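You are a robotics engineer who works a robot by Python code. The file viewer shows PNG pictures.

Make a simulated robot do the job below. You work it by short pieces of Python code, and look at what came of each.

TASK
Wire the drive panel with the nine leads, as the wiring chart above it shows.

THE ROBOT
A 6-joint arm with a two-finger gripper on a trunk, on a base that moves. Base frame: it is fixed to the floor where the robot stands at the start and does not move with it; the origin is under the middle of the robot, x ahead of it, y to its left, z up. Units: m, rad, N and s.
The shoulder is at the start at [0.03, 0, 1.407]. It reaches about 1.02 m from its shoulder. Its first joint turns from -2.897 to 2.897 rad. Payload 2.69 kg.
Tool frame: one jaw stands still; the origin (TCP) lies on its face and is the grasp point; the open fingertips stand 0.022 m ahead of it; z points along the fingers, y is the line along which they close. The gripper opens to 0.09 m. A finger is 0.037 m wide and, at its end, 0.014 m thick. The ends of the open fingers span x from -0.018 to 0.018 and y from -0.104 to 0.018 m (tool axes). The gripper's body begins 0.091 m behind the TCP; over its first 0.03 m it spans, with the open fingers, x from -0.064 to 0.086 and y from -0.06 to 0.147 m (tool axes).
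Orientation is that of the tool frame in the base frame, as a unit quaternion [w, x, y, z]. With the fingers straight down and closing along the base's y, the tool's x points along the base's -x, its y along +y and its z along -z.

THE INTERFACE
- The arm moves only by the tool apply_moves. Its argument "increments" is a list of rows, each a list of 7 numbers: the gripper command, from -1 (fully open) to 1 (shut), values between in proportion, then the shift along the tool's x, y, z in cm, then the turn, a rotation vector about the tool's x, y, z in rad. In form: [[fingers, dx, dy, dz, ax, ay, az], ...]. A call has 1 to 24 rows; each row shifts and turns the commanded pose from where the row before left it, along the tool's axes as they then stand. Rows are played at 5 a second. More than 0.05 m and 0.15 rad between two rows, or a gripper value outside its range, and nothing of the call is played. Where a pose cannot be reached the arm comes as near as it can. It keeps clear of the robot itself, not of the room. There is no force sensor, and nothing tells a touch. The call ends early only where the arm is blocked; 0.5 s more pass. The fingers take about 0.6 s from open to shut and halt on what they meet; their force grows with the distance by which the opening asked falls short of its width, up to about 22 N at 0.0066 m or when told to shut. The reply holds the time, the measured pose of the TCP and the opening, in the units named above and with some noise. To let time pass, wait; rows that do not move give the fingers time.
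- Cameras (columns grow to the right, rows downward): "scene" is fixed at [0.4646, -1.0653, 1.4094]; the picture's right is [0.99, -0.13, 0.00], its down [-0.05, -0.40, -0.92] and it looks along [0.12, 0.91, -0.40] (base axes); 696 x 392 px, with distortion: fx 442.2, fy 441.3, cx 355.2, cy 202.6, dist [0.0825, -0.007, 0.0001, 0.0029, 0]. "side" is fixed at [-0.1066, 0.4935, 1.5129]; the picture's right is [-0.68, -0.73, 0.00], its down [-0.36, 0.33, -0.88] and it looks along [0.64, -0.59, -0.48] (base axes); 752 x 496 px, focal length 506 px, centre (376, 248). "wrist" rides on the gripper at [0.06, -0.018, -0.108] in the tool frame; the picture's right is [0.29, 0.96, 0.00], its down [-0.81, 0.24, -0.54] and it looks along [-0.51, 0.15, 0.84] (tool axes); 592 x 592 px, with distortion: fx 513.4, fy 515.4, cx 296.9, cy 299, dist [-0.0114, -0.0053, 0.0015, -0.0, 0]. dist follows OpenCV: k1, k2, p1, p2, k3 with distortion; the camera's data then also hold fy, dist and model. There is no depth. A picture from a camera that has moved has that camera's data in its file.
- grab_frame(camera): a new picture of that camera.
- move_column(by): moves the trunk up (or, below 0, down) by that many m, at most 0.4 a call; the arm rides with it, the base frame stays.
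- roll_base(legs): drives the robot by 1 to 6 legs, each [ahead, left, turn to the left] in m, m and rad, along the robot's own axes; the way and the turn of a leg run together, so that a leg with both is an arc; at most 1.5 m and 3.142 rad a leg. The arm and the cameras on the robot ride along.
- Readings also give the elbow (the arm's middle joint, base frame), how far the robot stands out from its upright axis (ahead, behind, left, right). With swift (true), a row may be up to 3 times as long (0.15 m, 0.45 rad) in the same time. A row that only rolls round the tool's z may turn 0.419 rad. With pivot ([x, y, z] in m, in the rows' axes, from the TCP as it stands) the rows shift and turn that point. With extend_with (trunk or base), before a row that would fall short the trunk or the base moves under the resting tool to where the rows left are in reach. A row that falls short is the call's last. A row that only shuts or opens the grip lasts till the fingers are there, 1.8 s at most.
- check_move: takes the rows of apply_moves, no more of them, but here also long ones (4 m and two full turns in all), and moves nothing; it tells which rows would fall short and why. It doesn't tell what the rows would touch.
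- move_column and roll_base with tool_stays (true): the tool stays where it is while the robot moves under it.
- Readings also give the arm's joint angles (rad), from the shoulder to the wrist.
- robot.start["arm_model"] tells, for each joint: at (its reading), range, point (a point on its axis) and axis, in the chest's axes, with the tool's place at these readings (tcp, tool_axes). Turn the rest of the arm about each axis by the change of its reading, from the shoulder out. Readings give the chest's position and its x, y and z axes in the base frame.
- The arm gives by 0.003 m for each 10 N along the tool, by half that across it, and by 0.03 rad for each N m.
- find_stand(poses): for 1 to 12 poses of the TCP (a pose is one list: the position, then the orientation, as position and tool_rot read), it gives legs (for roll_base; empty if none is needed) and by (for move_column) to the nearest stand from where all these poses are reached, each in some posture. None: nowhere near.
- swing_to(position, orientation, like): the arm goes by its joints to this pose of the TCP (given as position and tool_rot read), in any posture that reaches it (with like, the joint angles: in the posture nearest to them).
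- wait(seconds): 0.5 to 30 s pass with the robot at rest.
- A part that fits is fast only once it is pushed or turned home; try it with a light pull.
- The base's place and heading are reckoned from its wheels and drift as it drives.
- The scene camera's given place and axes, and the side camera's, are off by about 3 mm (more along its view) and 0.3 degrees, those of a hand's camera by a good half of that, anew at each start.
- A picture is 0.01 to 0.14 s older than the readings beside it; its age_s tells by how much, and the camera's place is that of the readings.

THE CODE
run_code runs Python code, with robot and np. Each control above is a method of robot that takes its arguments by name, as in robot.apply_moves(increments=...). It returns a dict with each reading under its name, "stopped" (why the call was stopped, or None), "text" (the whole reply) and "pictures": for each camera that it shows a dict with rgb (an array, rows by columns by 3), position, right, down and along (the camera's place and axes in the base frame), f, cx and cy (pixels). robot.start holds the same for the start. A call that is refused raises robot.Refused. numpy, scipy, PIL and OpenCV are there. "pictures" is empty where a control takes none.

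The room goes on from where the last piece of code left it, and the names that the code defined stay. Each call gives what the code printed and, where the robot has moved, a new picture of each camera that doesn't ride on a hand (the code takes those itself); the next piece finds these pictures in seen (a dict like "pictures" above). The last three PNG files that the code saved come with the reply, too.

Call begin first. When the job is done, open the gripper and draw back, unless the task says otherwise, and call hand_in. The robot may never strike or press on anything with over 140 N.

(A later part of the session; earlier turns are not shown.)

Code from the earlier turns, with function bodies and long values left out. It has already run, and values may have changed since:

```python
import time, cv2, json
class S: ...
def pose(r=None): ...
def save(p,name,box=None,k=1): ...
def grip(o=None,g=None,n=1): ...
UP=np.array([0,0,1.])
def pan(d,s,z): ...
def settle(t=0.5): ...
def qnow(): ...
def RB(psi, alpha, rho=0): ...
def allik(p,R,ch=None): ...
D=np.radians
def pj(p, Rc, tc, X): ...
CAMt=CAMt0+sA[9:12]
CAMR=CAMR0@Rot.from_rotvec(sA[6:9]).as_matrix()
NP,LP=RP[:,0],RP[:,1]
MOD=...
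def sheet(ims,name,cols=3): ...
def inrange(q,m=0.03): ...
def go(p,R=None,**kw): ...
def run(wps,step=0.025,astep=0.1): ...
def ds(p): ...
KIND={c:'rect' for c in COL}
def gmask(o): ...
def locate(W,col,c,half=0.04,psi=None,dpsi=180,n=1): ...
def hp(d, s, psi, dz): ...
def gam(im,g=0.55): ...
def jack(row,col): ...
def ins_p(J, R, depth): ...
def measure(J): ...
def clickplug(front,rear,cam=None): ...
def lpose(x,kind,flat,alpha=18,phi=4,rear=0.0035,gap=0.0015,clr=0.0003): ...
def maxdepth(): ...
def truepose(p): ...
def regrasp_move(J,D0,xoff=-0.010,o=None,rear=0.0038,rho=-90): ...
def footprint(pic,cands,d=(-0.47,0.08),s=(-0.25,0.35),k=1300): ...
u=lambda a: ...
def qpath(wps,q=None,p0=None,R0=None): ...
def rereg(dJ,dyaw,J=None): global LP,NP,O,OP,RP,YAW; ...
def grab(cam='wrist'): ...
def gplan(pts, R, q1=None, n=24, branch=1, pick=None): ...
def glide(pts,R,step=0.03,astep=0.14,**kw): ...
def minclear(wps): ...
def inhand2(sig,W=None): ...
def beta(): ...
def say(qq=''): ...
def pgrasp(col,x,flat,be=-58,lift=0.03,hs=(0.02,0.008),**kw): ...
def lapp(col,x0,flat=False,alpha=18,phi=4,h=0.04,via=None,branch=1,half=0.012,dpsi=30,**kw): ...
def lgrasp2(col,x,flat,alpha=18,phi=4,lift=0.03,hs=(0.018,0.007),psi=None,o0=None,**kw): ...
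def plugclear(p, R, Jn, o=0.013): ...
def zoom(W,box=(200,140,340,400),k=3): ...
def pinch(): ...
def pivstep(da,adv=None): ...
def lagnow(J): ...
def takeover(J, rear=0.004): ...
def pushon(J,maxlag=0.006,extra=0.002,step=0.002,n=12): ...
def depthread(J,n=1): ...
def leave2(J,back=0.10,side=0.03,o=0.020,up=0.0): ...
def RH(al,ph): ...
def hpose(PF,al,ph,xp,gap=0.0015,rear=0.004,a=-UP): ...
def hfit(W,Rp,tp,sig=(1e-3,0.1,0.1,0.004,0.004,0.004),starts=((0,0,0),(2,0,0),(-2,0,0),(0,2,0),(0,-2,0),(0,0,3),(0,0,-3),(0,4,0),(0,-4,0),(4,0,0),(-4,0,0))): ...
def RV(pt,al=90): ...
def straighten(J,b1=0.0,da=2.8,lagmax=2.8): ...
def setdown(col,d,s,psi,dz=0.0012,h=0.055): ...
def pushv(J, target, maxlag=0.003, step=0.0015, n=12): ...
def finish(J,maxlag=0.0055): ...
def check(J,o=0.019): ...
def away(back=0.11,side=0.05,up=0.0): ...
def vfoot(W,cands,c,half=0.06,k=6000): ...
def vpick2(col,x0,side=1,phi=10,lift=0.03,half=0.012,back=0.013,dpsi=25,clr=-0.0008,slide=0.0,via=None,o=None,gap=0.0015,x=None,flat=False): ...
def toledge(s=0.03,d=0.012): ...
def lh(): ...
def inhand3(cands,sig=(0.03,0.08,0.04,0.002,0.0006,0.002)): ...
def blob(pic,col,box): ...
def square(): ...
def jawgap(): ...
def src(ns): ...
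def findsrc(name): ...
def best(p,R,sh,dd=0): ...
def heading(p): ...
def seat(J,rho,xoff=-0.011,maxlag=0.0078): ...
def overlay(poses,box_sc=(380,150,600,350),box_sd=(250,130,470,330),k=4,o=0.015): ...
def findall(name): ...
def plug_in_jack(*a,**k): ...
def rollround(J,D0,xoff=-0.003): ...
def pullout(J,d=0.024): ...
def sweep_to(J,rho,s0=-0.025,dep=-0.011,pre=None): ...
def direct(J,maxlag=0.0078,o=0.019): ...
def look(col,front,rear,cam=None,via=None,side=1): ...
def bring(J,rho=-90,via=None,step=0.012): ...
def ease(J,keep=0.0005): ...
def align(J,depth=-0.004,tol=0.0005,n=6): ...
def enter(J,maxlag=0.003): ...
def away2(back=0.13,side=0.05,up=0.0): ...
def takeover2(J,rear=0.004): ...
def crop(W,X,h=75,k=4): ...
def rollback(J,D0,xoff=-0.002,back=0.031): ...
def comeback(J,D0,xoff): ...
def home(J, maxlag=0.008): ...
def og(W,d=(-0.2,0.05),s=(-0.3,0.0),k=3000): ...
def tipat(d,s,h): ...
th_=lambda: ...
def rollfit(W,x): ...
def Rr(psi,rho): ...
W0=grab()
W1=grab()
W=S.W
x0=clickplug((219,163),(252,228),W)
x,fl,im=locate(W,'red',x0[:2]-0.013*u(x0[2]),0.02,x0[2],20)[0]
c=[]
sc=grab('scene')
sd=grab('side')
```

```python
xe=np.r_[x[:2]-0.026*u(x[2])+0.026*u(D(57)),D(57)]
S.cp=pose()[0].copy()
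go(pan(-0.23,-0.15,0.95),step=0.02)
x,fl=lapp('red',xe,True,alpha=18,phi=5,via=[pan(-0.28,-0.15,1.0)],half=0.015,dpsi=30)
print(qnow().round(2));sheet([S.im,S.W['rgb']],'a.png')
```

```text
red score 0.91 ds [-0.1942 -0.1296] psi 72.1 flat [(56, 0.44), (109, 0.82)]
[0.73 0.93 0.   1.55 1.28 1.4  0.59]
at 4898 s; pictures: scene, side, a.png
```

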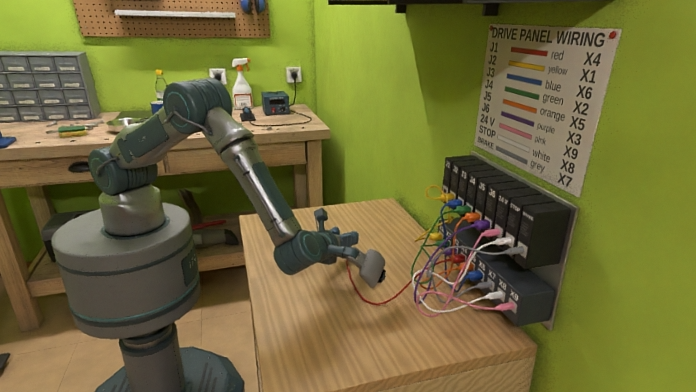

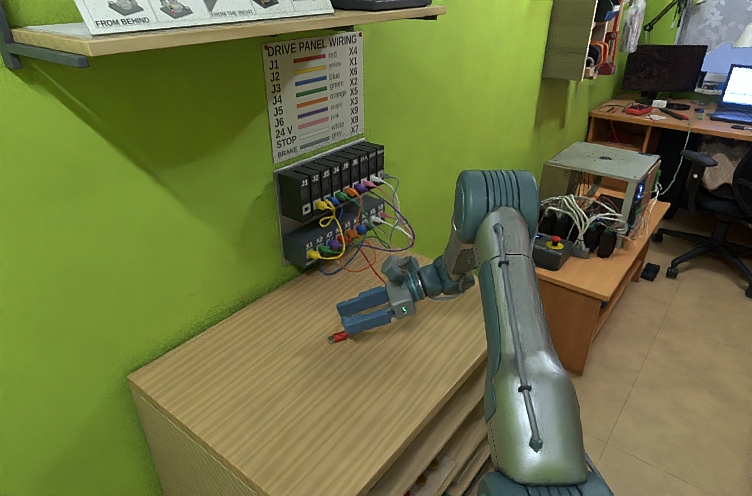

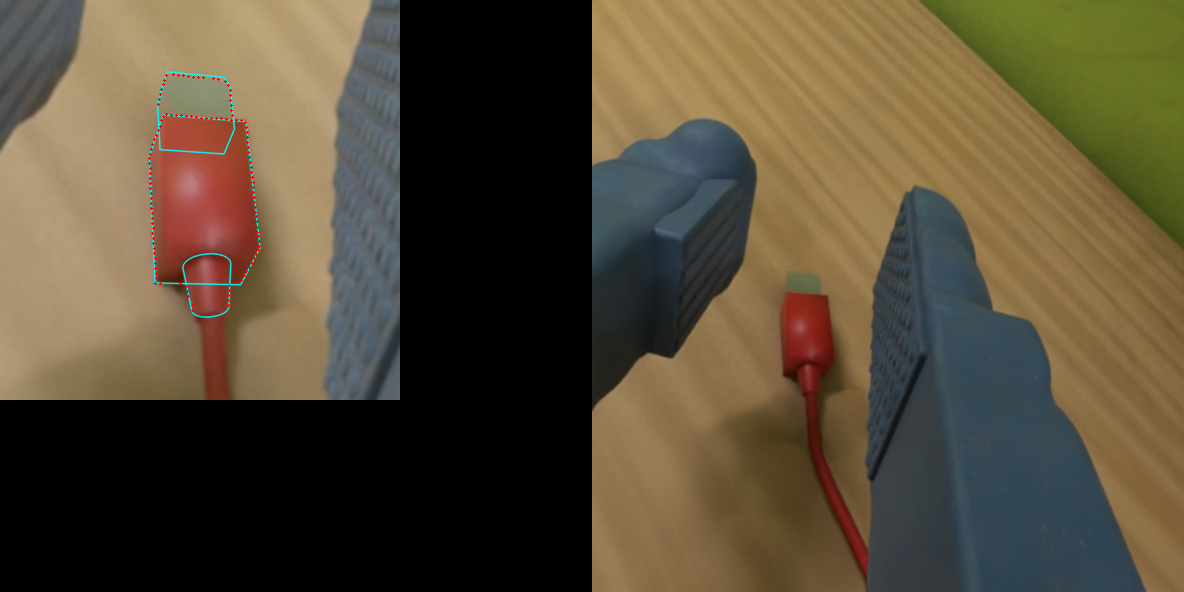

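```python
lgrasp2('red',x,True,18,5,rear=0.0035,gap=0.001,psi=D(63))
im=square();print('beta',beta(),'maxdepth',maxdepth());sheet([S.im,im,S.W['rgb']],'a.png')
```

```text
clearances [11. 22.  8.  9.]
 h 0.018 (118, 0.78) moved 0.8 psi 71.9
 h 0.007 (127, 0.79) moved 1.3 psi 71.9
 refit (127, 0.79) need [ 0.8 -1.1 -5.3] psi 71.9
 refit (127, 0.8) need [ 0.   0.9 -0.8] psi 72.0
expected [-10.8  -7.   27.4] alpha 18.0
opening 0.014 0.014 q [0.7  1.   0.   1.45 1.22 1.46 0.61]
in hand (72, 0.99) [-9.9 -8.5 28.1] alpha 18.4 side -2.7 roll 4.2 open 0.014
maxdepth 10.3
in hand (68, 0.96) [-10.   -8.4  28.2] alpha 18.2 side -2.3 roll 2.1 open 0.014
beta 18.204449427909054 maxdepth 0.010356103230047273
at 4908 s; pictures: scene, side, a.png
```

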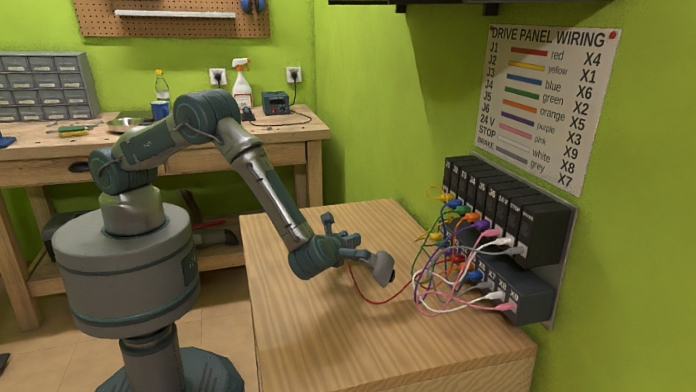

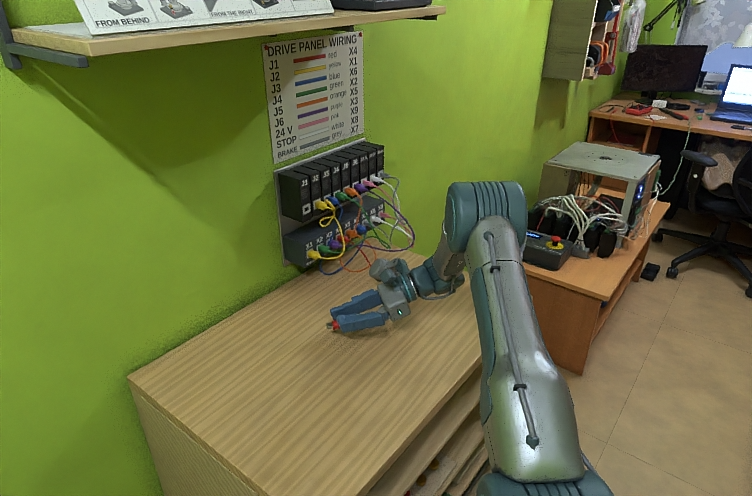

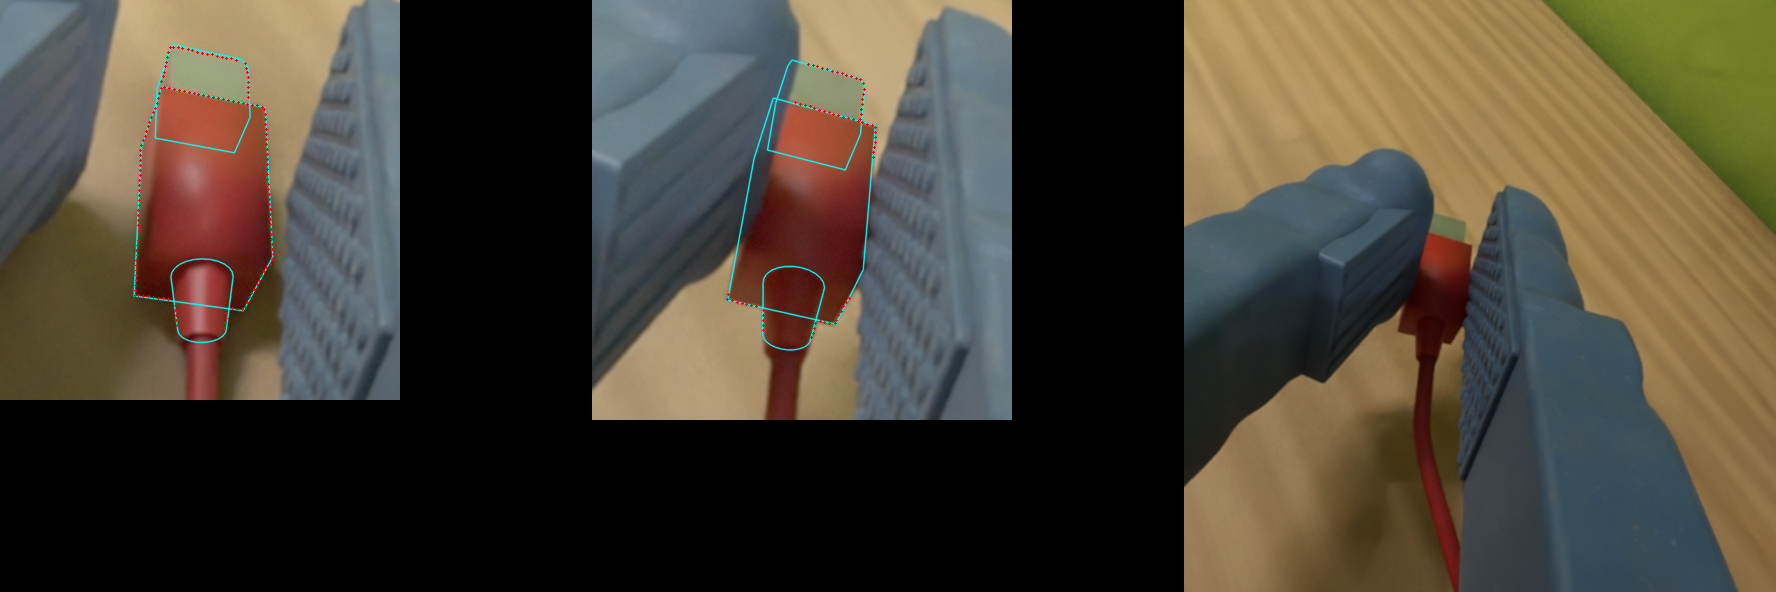

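```python
J=jack(1,1);print(ds(J))
bring(J,0,via=lambda R:[(pan(-0.205,-0.11,0.89),RB(D(45),D(18),D(-3))),(pan(-0.18,-0.08,0.95),RB(D(22),D(18),D(-2))),(pan(-0.16,-0.05,1.0),R),(pan(-0.13,-0.02,1.035),R),(ins_p(J,R,-0.05)+UP*0.012+LP*0.006,R)])
```

```text
[0. 0.]
in hand (57, 0.8) [-9.8 -8.4 28.1] alpha 18.3 side -2.3 roll 3.1 open 0.014
maxdepth 10.2 q [0.55 0.7  0.   1.49 1.86 0.65 0.94]
tip (in,left,up) mm [-17.32  -0.9   -3.99] axis yaw -0.3 pitch -0.5 n 90 read [-18.2  -3.2  -3.4]
at 4916 s; pictures: scene, side, a.png
```

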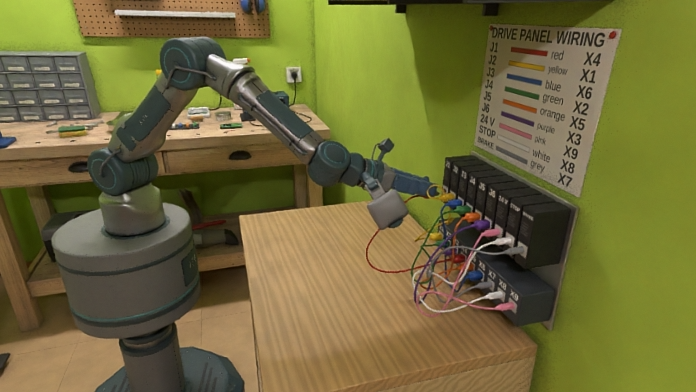

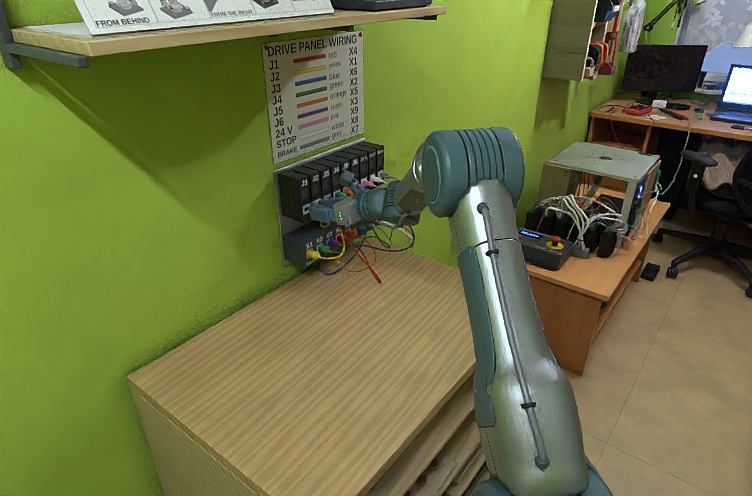

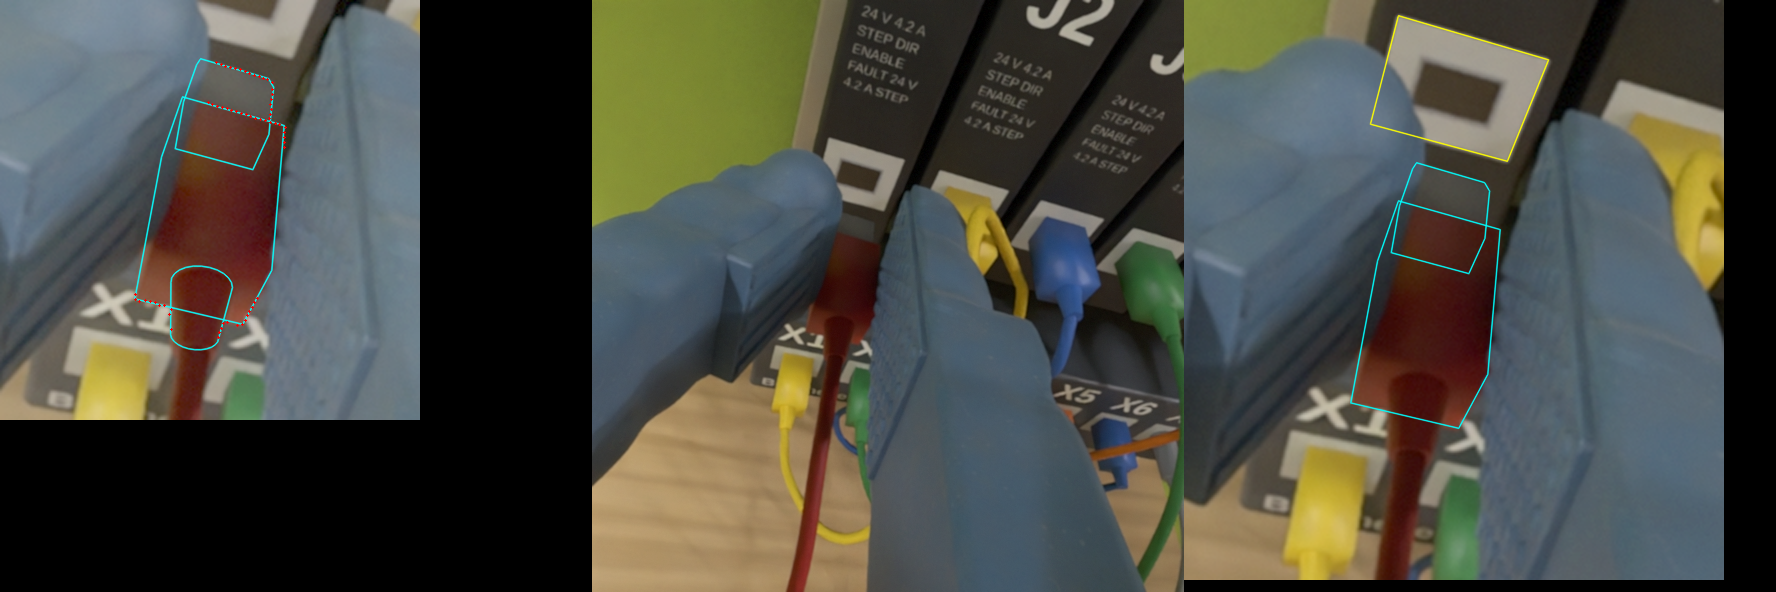

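```python
e=enter(J);print(e,S.last['opening'])
```

```text
tip (in,left,up) mm [-5.59 -0.98  0.74] axis yaw -0.3 pitch -0.4 n 74 read [-6.4 -2.3  1.5]
tip (in,left,up) mm [-3.05 -0.7  -0.08] axis yaw -0.3 pitch -0.4 n 69 read [-4.2 -3.1  0.4]
tip (in,left,up) mm [-2.37  0.13  0.16] axis yaw -0.3 pitch -0.5 n 73 read [-2.8 -1.4  2. ]
tip (in,left,up) mm [-2.36  0.15  0.11] axis yaw -0.3 pitch -0.5 n 68 read [-2.8 -1.4  1.9]
-0.8(0.7 0.3) lag -3.1 | 0.7(1.4 0.6) lag -3.0 | 0.9(1.7 -0.5) lag -1.7 | 2.9(0.7 -0.4) lag -2.2 | 3.2(0.7 -0.4) lag -1.0 | 3.9(0.6 -0.3) lag -0.1 | 5.7(0.7 -0.2) lag -0.5 | 7.3(0.6 -0.2) lag -0.5 open 0.0136
target 7.5 jaw gap 2.5
[ 0.0073  0.0006 -0.0002] 0.0136
at 4929 s; pictures: scene, side, a.png
```

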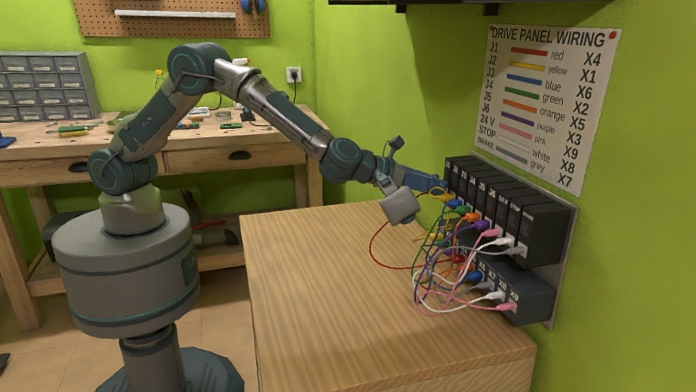

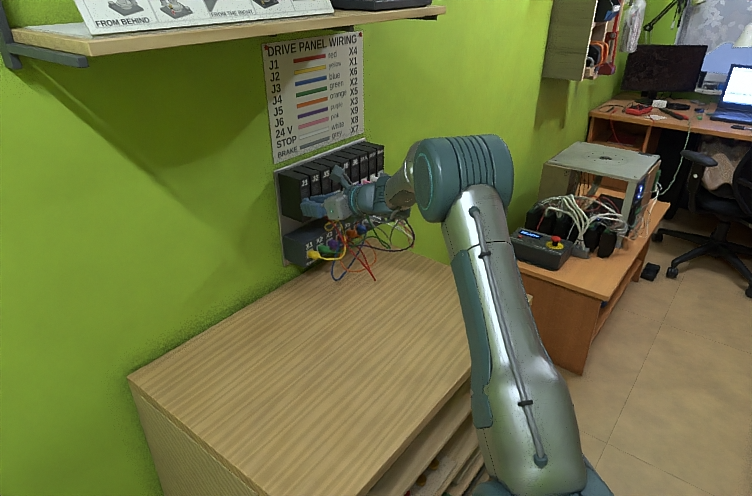

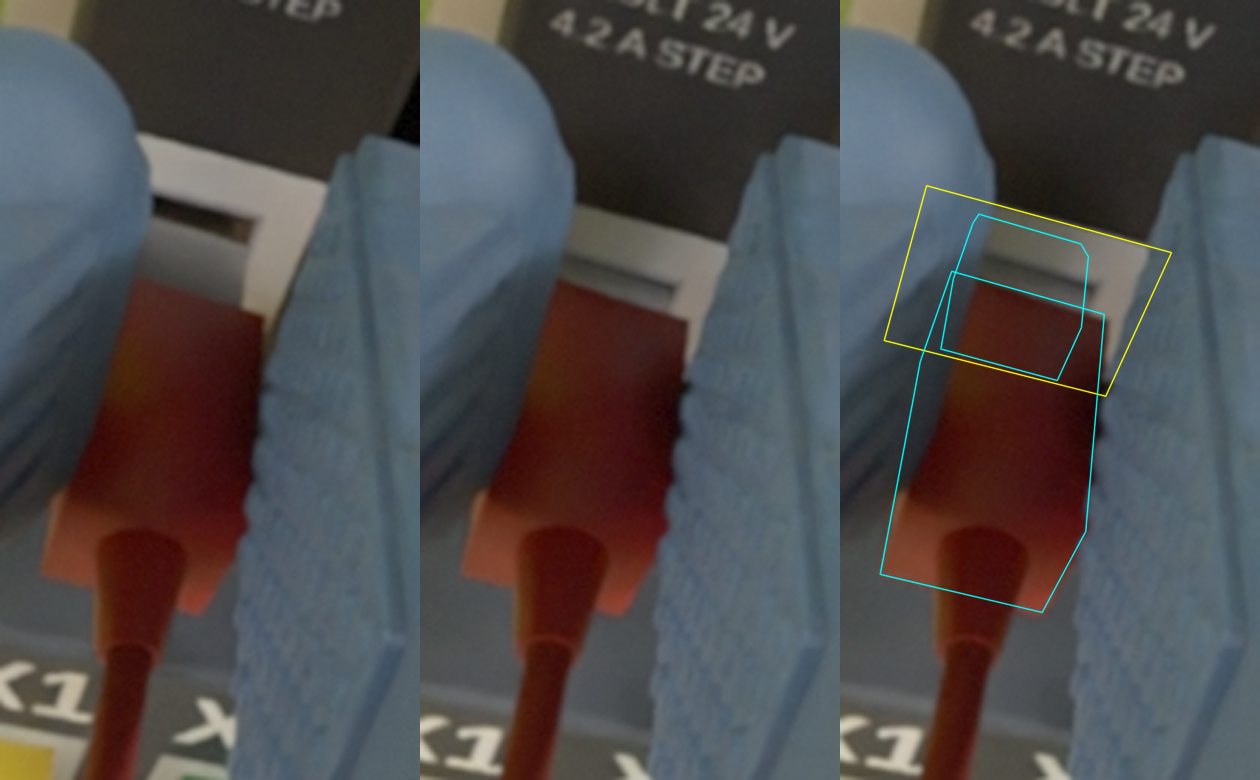

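```python
ease(J,0.0012);measure(J)
regrasp_move(J,e[0]-0.001,xoff=-0.011,rho=0,o=0.0195);dep,R_,t_,im0=plug_in_jack(S.W,S.t,S.Rt,J,e[0]-0.001,starts=[(0,0,0),(0,3,0),(0,0,-1.5),(0,3,1.5)])
sc=grab('scene')['rgb']
sheet([gam(im0,0.7),gam(S.W['rgb'],0.7),cv2.resize(sc[150:290,360:500],None,fx=4,fy=4,interpolation=cv2.INTER_CUBIC)],'a.png')
```

```text
side load [-0.   2.5  3.7]
tip (in,left,up) mm [ 7.44  0.66 -0.23] axis yaw 0.2 pitch -0.5 n 64 read [ 6.9 -0.4  0. ]
tip (in,left,up) mm [ 7.71 -1.3  -2.33] axis yaw 0.1 pitch -0.7 n 61 read [ 7.9 -3.5 -0.7]
tip (in,left,up) mm [ 6.74 -0.75 -0.73] axis yaw 0.1 pitch -0.7 n 59 read [ 6.9 -2.8  0.5]
plug in jack (86, 0.91) depth 7.3 yaw -1.4 pitch 0.5 in tool [-10.6  -8.9  25.8] beta 1.2 side 1.6
at 4935 s; pictures: scene, side, a.png
```

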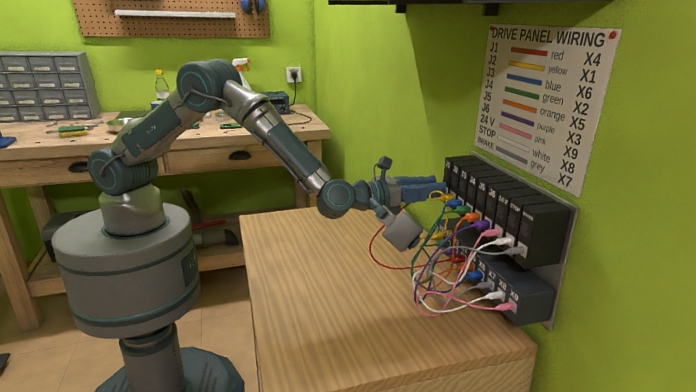

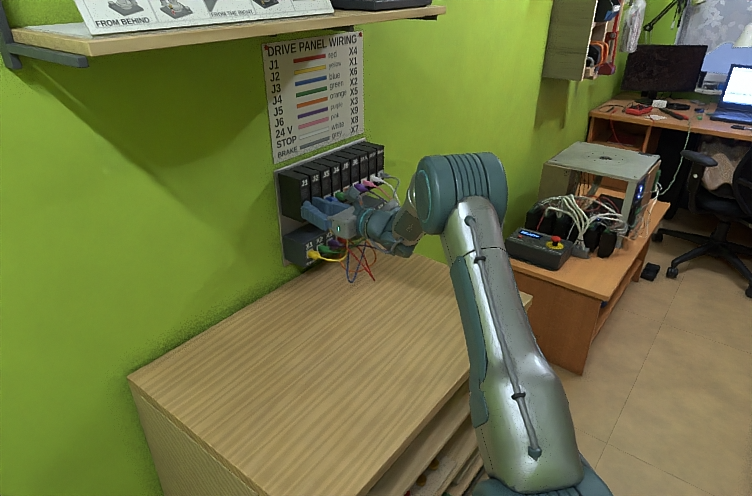

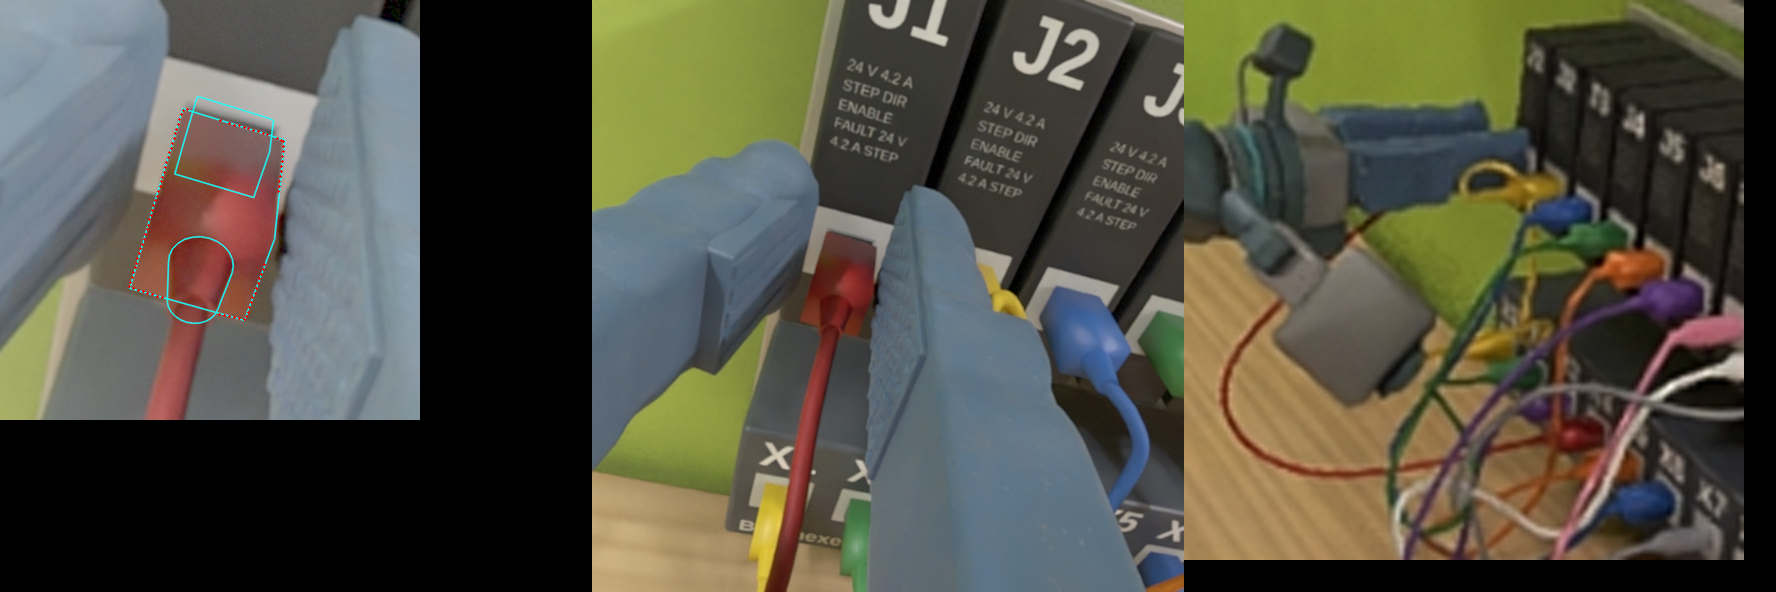

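```python
finish(J,0.0078);dep=check(J,0.021)
sheet([gam(S.im,0.7),zoom(S.W),gam(S.W['rgb'],0.7)],'a.png')
```

```text
opening 0.0138 pinch x -11.1 shift 0.7
tip (in,left,up) mm [ 6.86 -0.97 -0.18] axis yaw 0.2 pitch -0.1 n 57 read [ 5.7 -3.7  0.8]
6.9(-1.0 -0.2) lag 0.3 | 7.8(-1.1 -0.3) lag 0.9 | 8.7(-1.1 -0.3) lag 1.8 | 10.4(-1.0 -0.3) lag 2.0 | 12.1(-0.9 -0.2) lag 2.1 | 12.7(-0.7 -0.3) lag 3.4 | 12.8(-0.6 -0.3) lag 5.2 | 12.9(-0.5 -0.3) lag 6.9 open 0.0134 jaw 3.4
plug in jack (84, 0.94) depth 12.4 yaw -0.0 pitch -0.1 in tool [-9.8 -8.9 25.6] beta 0.7 side -0.2
at 4948 s; pictures: scene, side, a.png
```

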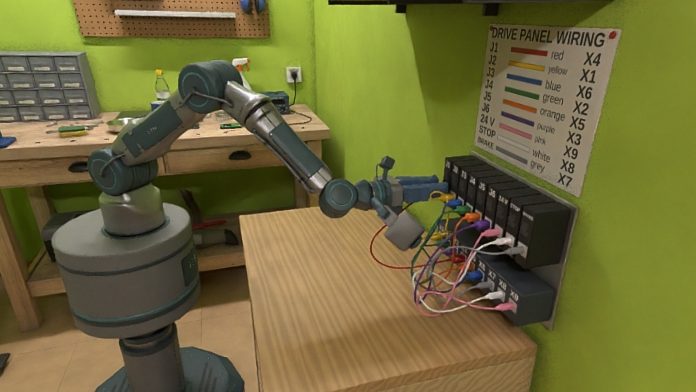

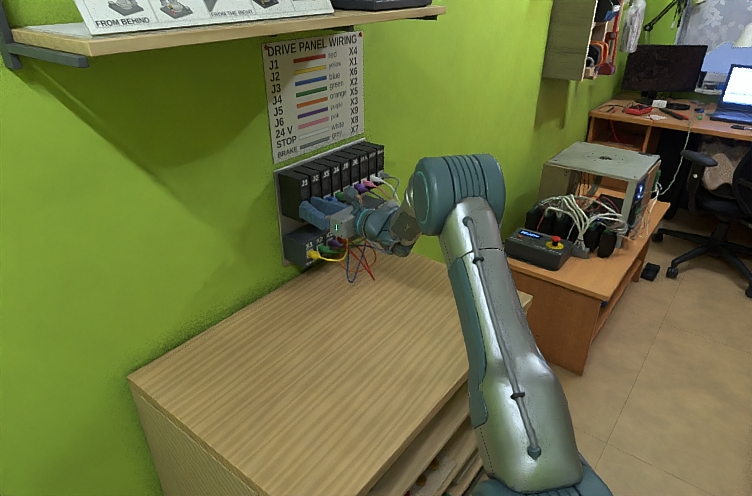

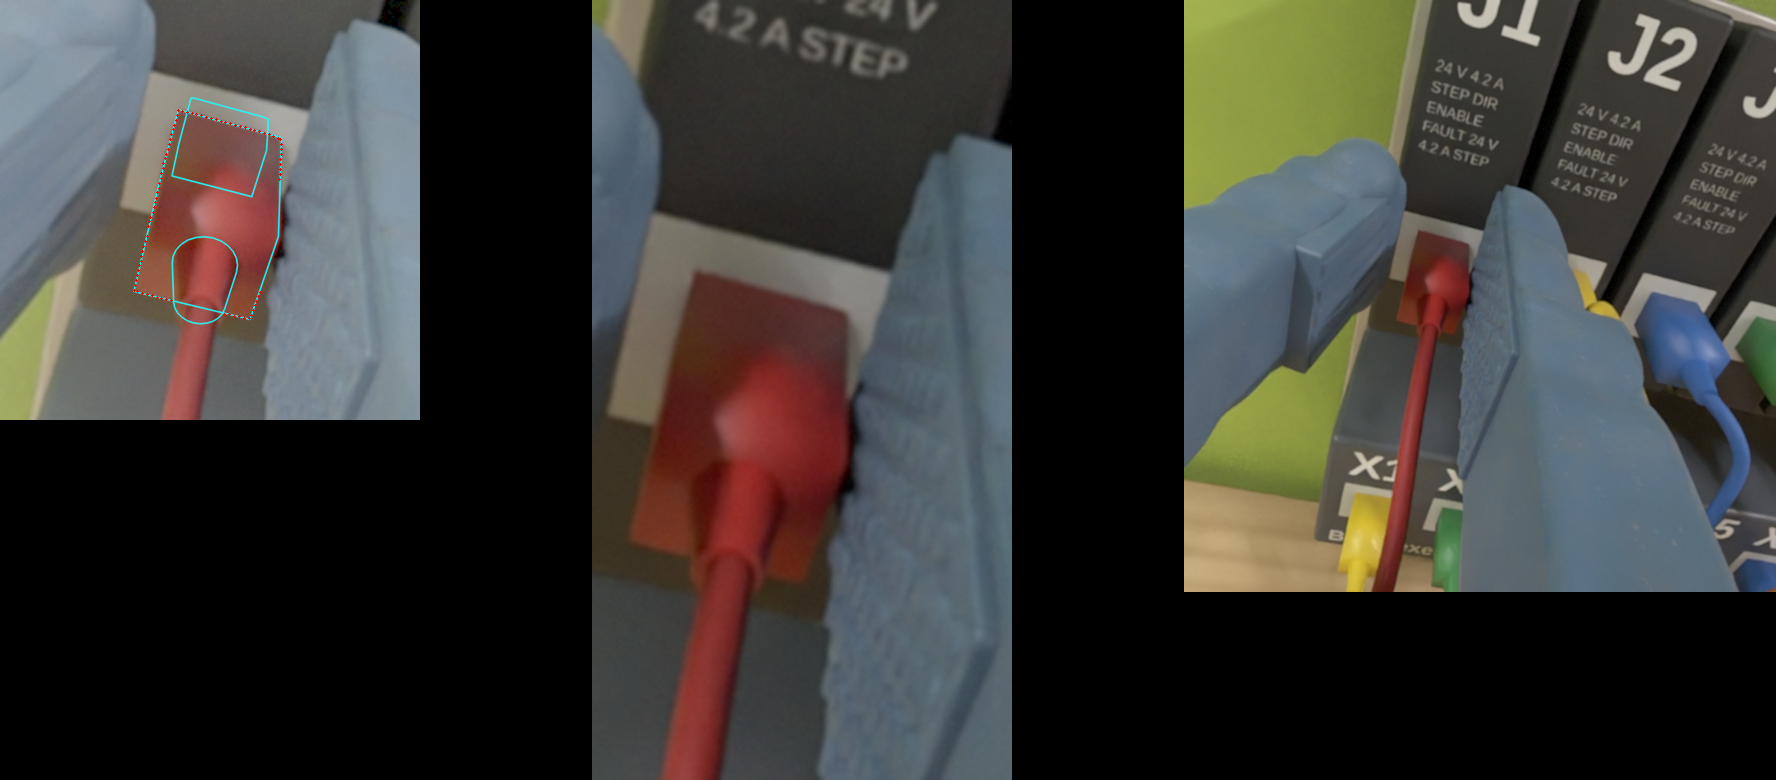

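```python
away(0.12,0.04,0.0)
grip(0.07,n=2)
W=grab();sc=grab('scene')['rgb'];sd=grab('side')['rgb']
sheet([gam(W['rgb'],0.8),cv2.resize(sc[150:335,360:580],None,fx=3.2,fy=3.2,interpolation=cv2.INTER_CUBIC)],'a.png')
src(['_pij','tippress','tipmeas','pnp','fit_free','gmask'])
print(KIND)
```

```text
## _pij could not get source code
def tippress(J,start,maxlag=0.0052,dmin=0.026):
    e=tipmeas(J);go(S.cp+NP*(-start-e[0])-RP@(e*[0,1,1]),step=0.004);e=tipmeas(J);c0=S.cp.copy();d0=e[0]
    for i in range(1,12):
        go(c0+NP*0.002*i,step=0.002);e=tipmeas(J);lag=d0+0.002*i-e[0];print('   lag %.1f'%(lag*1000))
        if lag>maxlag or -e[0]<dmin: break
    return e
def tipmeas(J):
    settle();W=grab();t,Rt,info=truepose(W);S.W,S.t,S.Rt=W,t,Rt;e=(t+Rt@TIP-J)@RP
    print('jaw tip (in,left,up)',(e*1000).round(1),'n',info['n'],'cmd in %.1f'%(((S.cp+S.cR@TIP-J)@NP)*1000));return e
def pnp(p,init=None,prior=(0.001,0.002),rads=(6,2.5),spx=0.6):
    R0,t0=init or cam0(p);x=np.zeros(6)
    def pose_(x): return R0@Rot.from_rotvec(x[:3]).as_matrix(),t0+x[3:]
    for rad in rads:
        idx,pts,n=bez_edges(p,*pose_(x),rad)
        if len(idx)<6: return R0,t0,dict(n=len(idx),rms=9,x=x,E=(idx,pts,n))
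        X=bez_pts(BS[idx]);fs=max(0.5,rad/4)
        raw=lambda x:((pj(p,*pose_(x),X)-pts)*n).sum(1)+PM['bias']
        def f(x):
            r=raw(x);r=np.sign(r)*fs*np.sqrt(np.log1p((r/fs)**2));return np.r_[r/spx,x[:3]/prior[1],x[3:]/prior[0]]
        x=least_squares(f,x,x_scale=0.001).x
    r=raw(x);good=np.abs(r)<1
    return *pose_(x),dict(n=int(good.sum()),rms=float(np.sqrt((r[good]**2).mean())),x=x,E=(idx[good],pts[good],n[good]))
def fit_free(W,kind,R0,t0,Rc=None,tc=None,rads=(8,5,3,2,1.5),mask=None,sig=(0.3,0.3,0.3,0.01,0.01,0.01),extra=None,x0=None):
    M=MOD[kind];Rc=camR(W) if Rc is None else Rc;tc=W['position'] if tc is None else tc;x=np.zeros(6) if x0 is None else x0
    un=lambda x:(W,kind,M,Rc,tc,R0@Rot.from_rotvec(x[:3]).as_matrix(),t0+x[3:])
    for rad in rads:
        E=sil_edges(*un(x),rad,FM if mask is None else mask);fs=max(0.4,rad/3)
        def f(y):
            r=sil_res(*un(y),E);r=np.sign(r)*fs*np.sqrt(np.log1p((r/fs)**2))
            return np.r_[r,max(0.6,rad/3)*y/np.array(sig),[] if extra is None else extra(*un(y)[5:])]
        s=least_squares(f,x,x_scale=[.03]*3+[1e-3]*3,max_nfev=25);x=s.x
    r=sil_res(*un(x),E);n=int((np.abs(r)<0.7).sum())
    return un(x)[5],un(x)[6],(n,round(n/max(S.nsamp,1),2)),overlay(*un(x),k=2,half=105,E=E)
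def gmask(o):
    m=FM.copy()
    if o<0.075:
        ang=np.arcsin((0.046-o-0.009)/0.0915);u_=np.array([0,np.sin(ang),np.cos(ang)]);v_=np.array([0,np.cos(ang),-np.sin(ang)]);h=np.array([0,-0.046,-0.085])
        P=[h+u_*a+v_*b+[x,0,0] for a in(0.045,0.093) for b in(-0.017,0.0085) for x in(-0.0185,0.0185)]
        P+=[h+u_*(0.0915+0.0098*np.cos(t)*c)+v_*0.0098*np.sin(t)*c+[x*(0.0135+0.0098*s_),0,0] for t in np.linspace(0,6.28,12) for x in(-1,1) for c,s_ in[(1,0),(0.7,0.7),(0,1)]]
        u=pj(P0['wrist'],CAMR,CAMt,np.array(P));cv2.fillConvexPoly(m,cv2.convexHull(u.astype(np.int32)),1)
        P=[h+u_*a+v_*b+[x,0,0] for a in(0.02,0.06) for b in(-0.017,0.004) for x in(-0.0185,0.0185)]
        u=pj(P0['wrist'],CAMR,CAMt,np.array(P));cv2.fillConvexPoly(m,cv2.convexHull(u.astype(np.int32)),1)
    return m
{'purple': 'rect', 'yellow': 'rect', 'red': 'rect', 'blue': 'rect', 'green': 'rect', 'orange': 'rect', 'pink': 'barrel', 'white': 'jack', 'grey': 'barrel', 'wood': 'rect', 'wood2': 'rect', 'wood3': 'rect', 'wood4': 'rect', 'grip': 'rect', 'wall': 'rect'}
at 4953 s; pictures: scene, side, a.png
```

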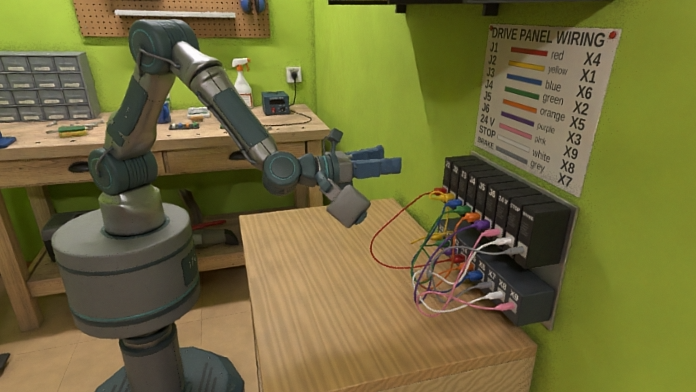

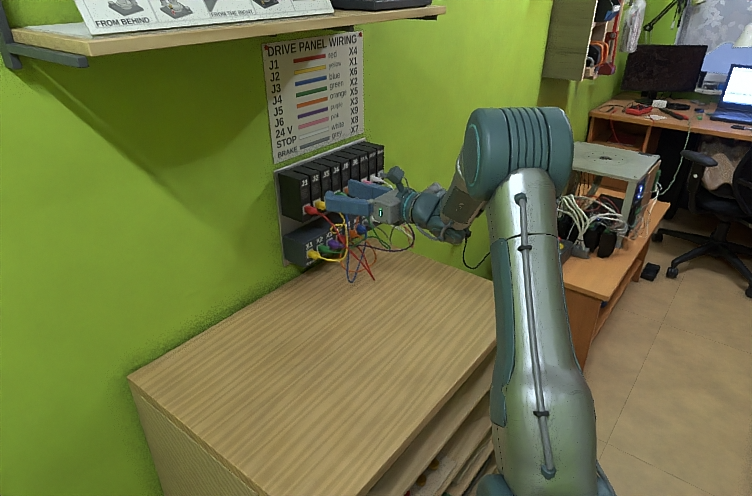

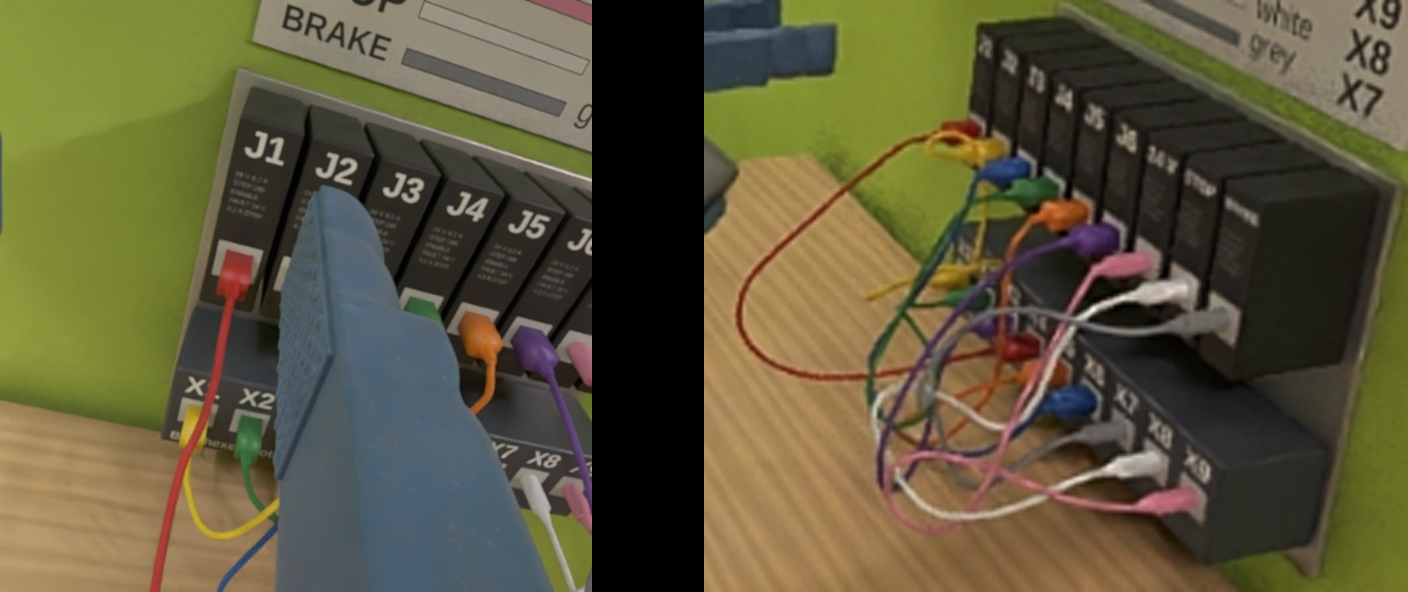

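```python
UPC=['red','yellow','blue','green','orange','purple','pink','white','grey'];LOC=['yellow','green','purple','red','orange','blue','grey','white','pink']
import io,contextlib
RES={}
def inspect_(rows=(1,0),show=True,name='a.png',k=3,half=38):
    settle();W=grab();t,Rt,info=truepose(W);Rc,tc=Rt@CAMR,t+Rt@CAMt;m=gmask(W['opening']);ims=[];print('bezel edges',info['n'])
    for r in rows:
        for c in range(1,10):
            col=(UPC if r else LOC)[c-1];J_=jack(r,c);S.kind=KIND[col];nl=MOD[S.kind]['nl']
            uu=pj(W,Rc,tc,np.array([J_,J_-NP*0.03]))
            if uu.min()<15 or uu.max()>577 or any(m[int(v),int(a)] for a,v in uu): continue
            try:
                with contextlib.redirect_stdout(io.StringIO()) as f: dep,R_,t_,im=plug_in_jack(W,t,Rt,J_,nl,starts=((0,0),(-3,0)))
            except Exception as ex: print(r,c,ex);continue
            print('row',r,'col',c,col,'gap %.1f'%((nl-dep)*1000),f.getvalue().split('in tool')[0][12:]);RES.setdefault((r,c),[]).append((nl-dep)*1000)
            cc=uu.mean(0).astype(int);P=cv2.copyMakeBorder(gam(W['rgb'],0.8),60,60,60,60,0)
            h=int(max(half,np.linalg.norm(uu[0]-uu[1])*0.8));h=min(h,59)
            ims.append(cv2.resize(P[cc[1]+60-h:cc[1]+60+h,cc[0]+60-h:cc[0]+60+h],(300,300),interpolation=cv2.INTER_CUBIC))
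    if ims: sheet(ims,name,cols=6)
    return W
grip(0.09,n=2)
R=RB(D(-5),D(18),0);wps=[(pan(-0.13,0.02,1.10),R),(pan(-0.085,0.06,1.085),R)]
qpath(wps);print(minclear(wps))
run(wps,step=0.015,astep=0.08);W=inspect_();save(gam(W['rgb'],0.8),'b.png')
```

```text
True [-0.13  0.02  1.1 ] [0.58 0.46 0.   1.71 2.02 0.52 0.9 ] elbow [-0.59 -0.27  1.35] wrist [-0.35 -0.04  1.17]
True [-0.085  0.06   1.085] [0.58 0.62 0.   1.49 1.92 0.5  1.01] elbow [-0.55 -0.23  1.32] wrist [-0.3   0.    1.16]
(np.float64(0.059), 'upper')
bezel edges 129
row 1 col 1 red gap 0.2  (84, 0.92) depth 12.8 yaw 1.1 pitch -0.3 
row 1 col 2 yellow gap 0.5  (75, 0.86) depth 12.5 yaw 0.3 pitch -0.7 
row 1 col 3 blue gap 1.7  (61, 0.76) depth 11.3 yaw -0.4 pitch -1.9 
row 1 col 5 orange gap 0.5  (41, 0.95) depth 12.5 yaw -0.2 pitch -0.1 
row 1 col 6 purple gap 0.5  (63, 0.85) depth 12.5 yaw -0.9 pitch -0.1 
row 1 col 7 pink gap 0.8  (56, 0.76) depth 9.2 yaw 0.4 pitch 3.3 
row 0 col 1 yellow gap -0.1  (58, 0.85) depth 13.1 yaw 0.5 pitch 0.2 
row 0 col 2 green gap 0.1  (58, 0.92) depth 12.9 yaw 0.3 pitch 0.2 
row 0 col 3 purple gap 0.6  (50, 0.79) depth 12.4 yaw -0.2 pitch 0.1 
row 0 col 4 red gap 2.0  (13, 0.38) depth 11.0 yaw 0.4 pitch -0.1 
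row 0 col 9 pink gap 0.2  (29, 0.53) depth 9.8 yaw -0.8 pitch -1.8
at 4957 s; pictures: scene, side, a.png, b.png
```

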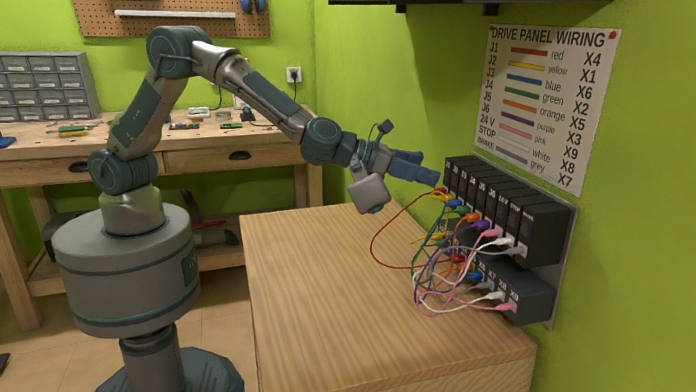

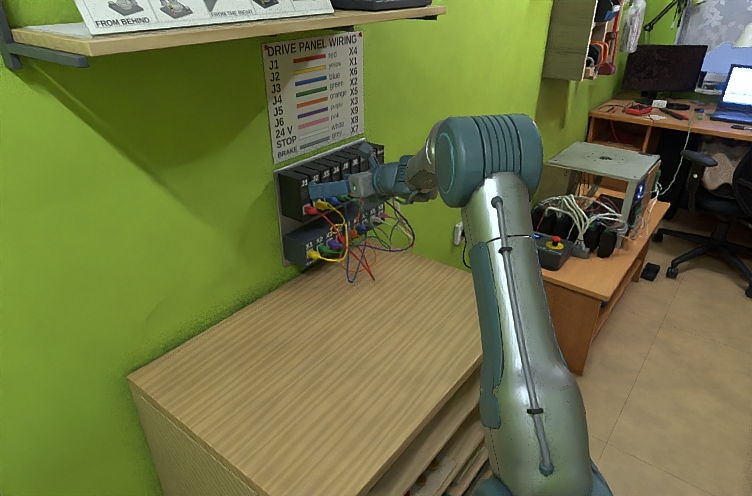

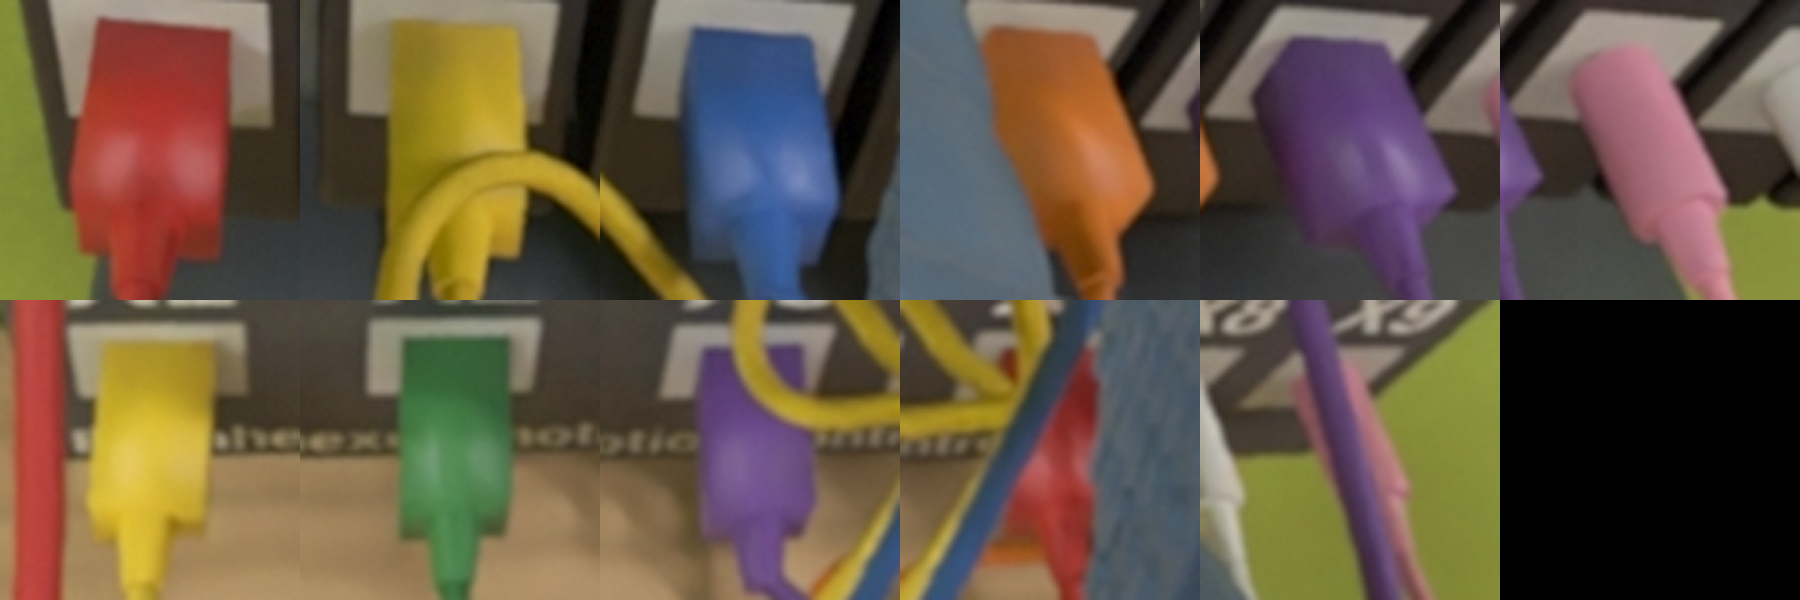

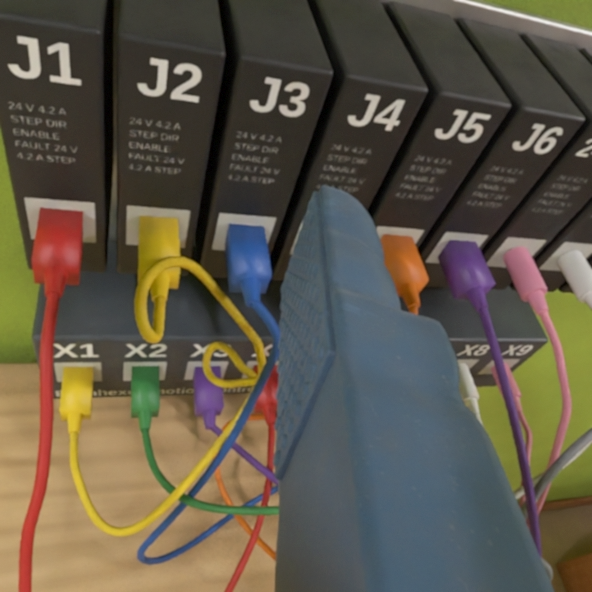

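```python
R=RB(D(-3),D(32),0);wps=[(pan(-0.065,0.105,1.095),R)]
qpath(wps);print(minclear(wps))
run(wps,step=0.015,astep=0.08);W=inspect_();save(gam(W['rgb'],0.8),'b.png')
```

```text
True [-0.065  0.105  1.095] [0.6  0.75 0.   1.07 0.92 0.58 2.  ] elbow [-0.53 -0.2   1.28] wrist [-0.26  0.06  1.22]
(np.float64(0.038), 'upper')
bezel edges 81
row 1 col 2 yellow gap 0.3  (81, 0.82) depth 12.7 yaw 0.7 pitch 0.1 
row 1 col 3 blue gap 0.9  (86, 0.92) depth 12.1 yaw 0.1 pitch 0.0 
row 1 col 4 green gap 0.1  (81, 0.91) depth 12.9 yaw 0.1 pitch -0.3 
row 1 col 6 purple gap 0.3  (48, 0.91) depth 12.7 yaw 0.1 pitch 0.2 
row 1 col 7 pink gap 0.1  (55, 0.66) depth 9.9 yaw -1.4 pitch 1.1 
row 1 col 8 white gap 0.7  (70, 0.8) depth 13.3 yaw 0.0 pitch 1.1 
row 0 col 1 yellow gap 0.1  (42, 0.64) depth 12.9 yaw 0.5 pitch 0.4 
row 0 col 2 green gap -0.0  (63, 0.97) depth 13.0 yaw 0.5 pitch 1.0 
row 0 col 3 purple gap 0.7  (32, 0.52) depth 12.3 yaw 0.4 pitch 0.4 
row 0 col 4 red gap 0.3  (51, 0.85) depth 12.7 yaw -0.5 pitch 0.2 
row 0 col 9 pink gap 0.6  (44, 0.79) depth 9.4 yaw -1.8 pitch -2.4
at 4959 s; pictures: scene, side, a.png, b.png
```

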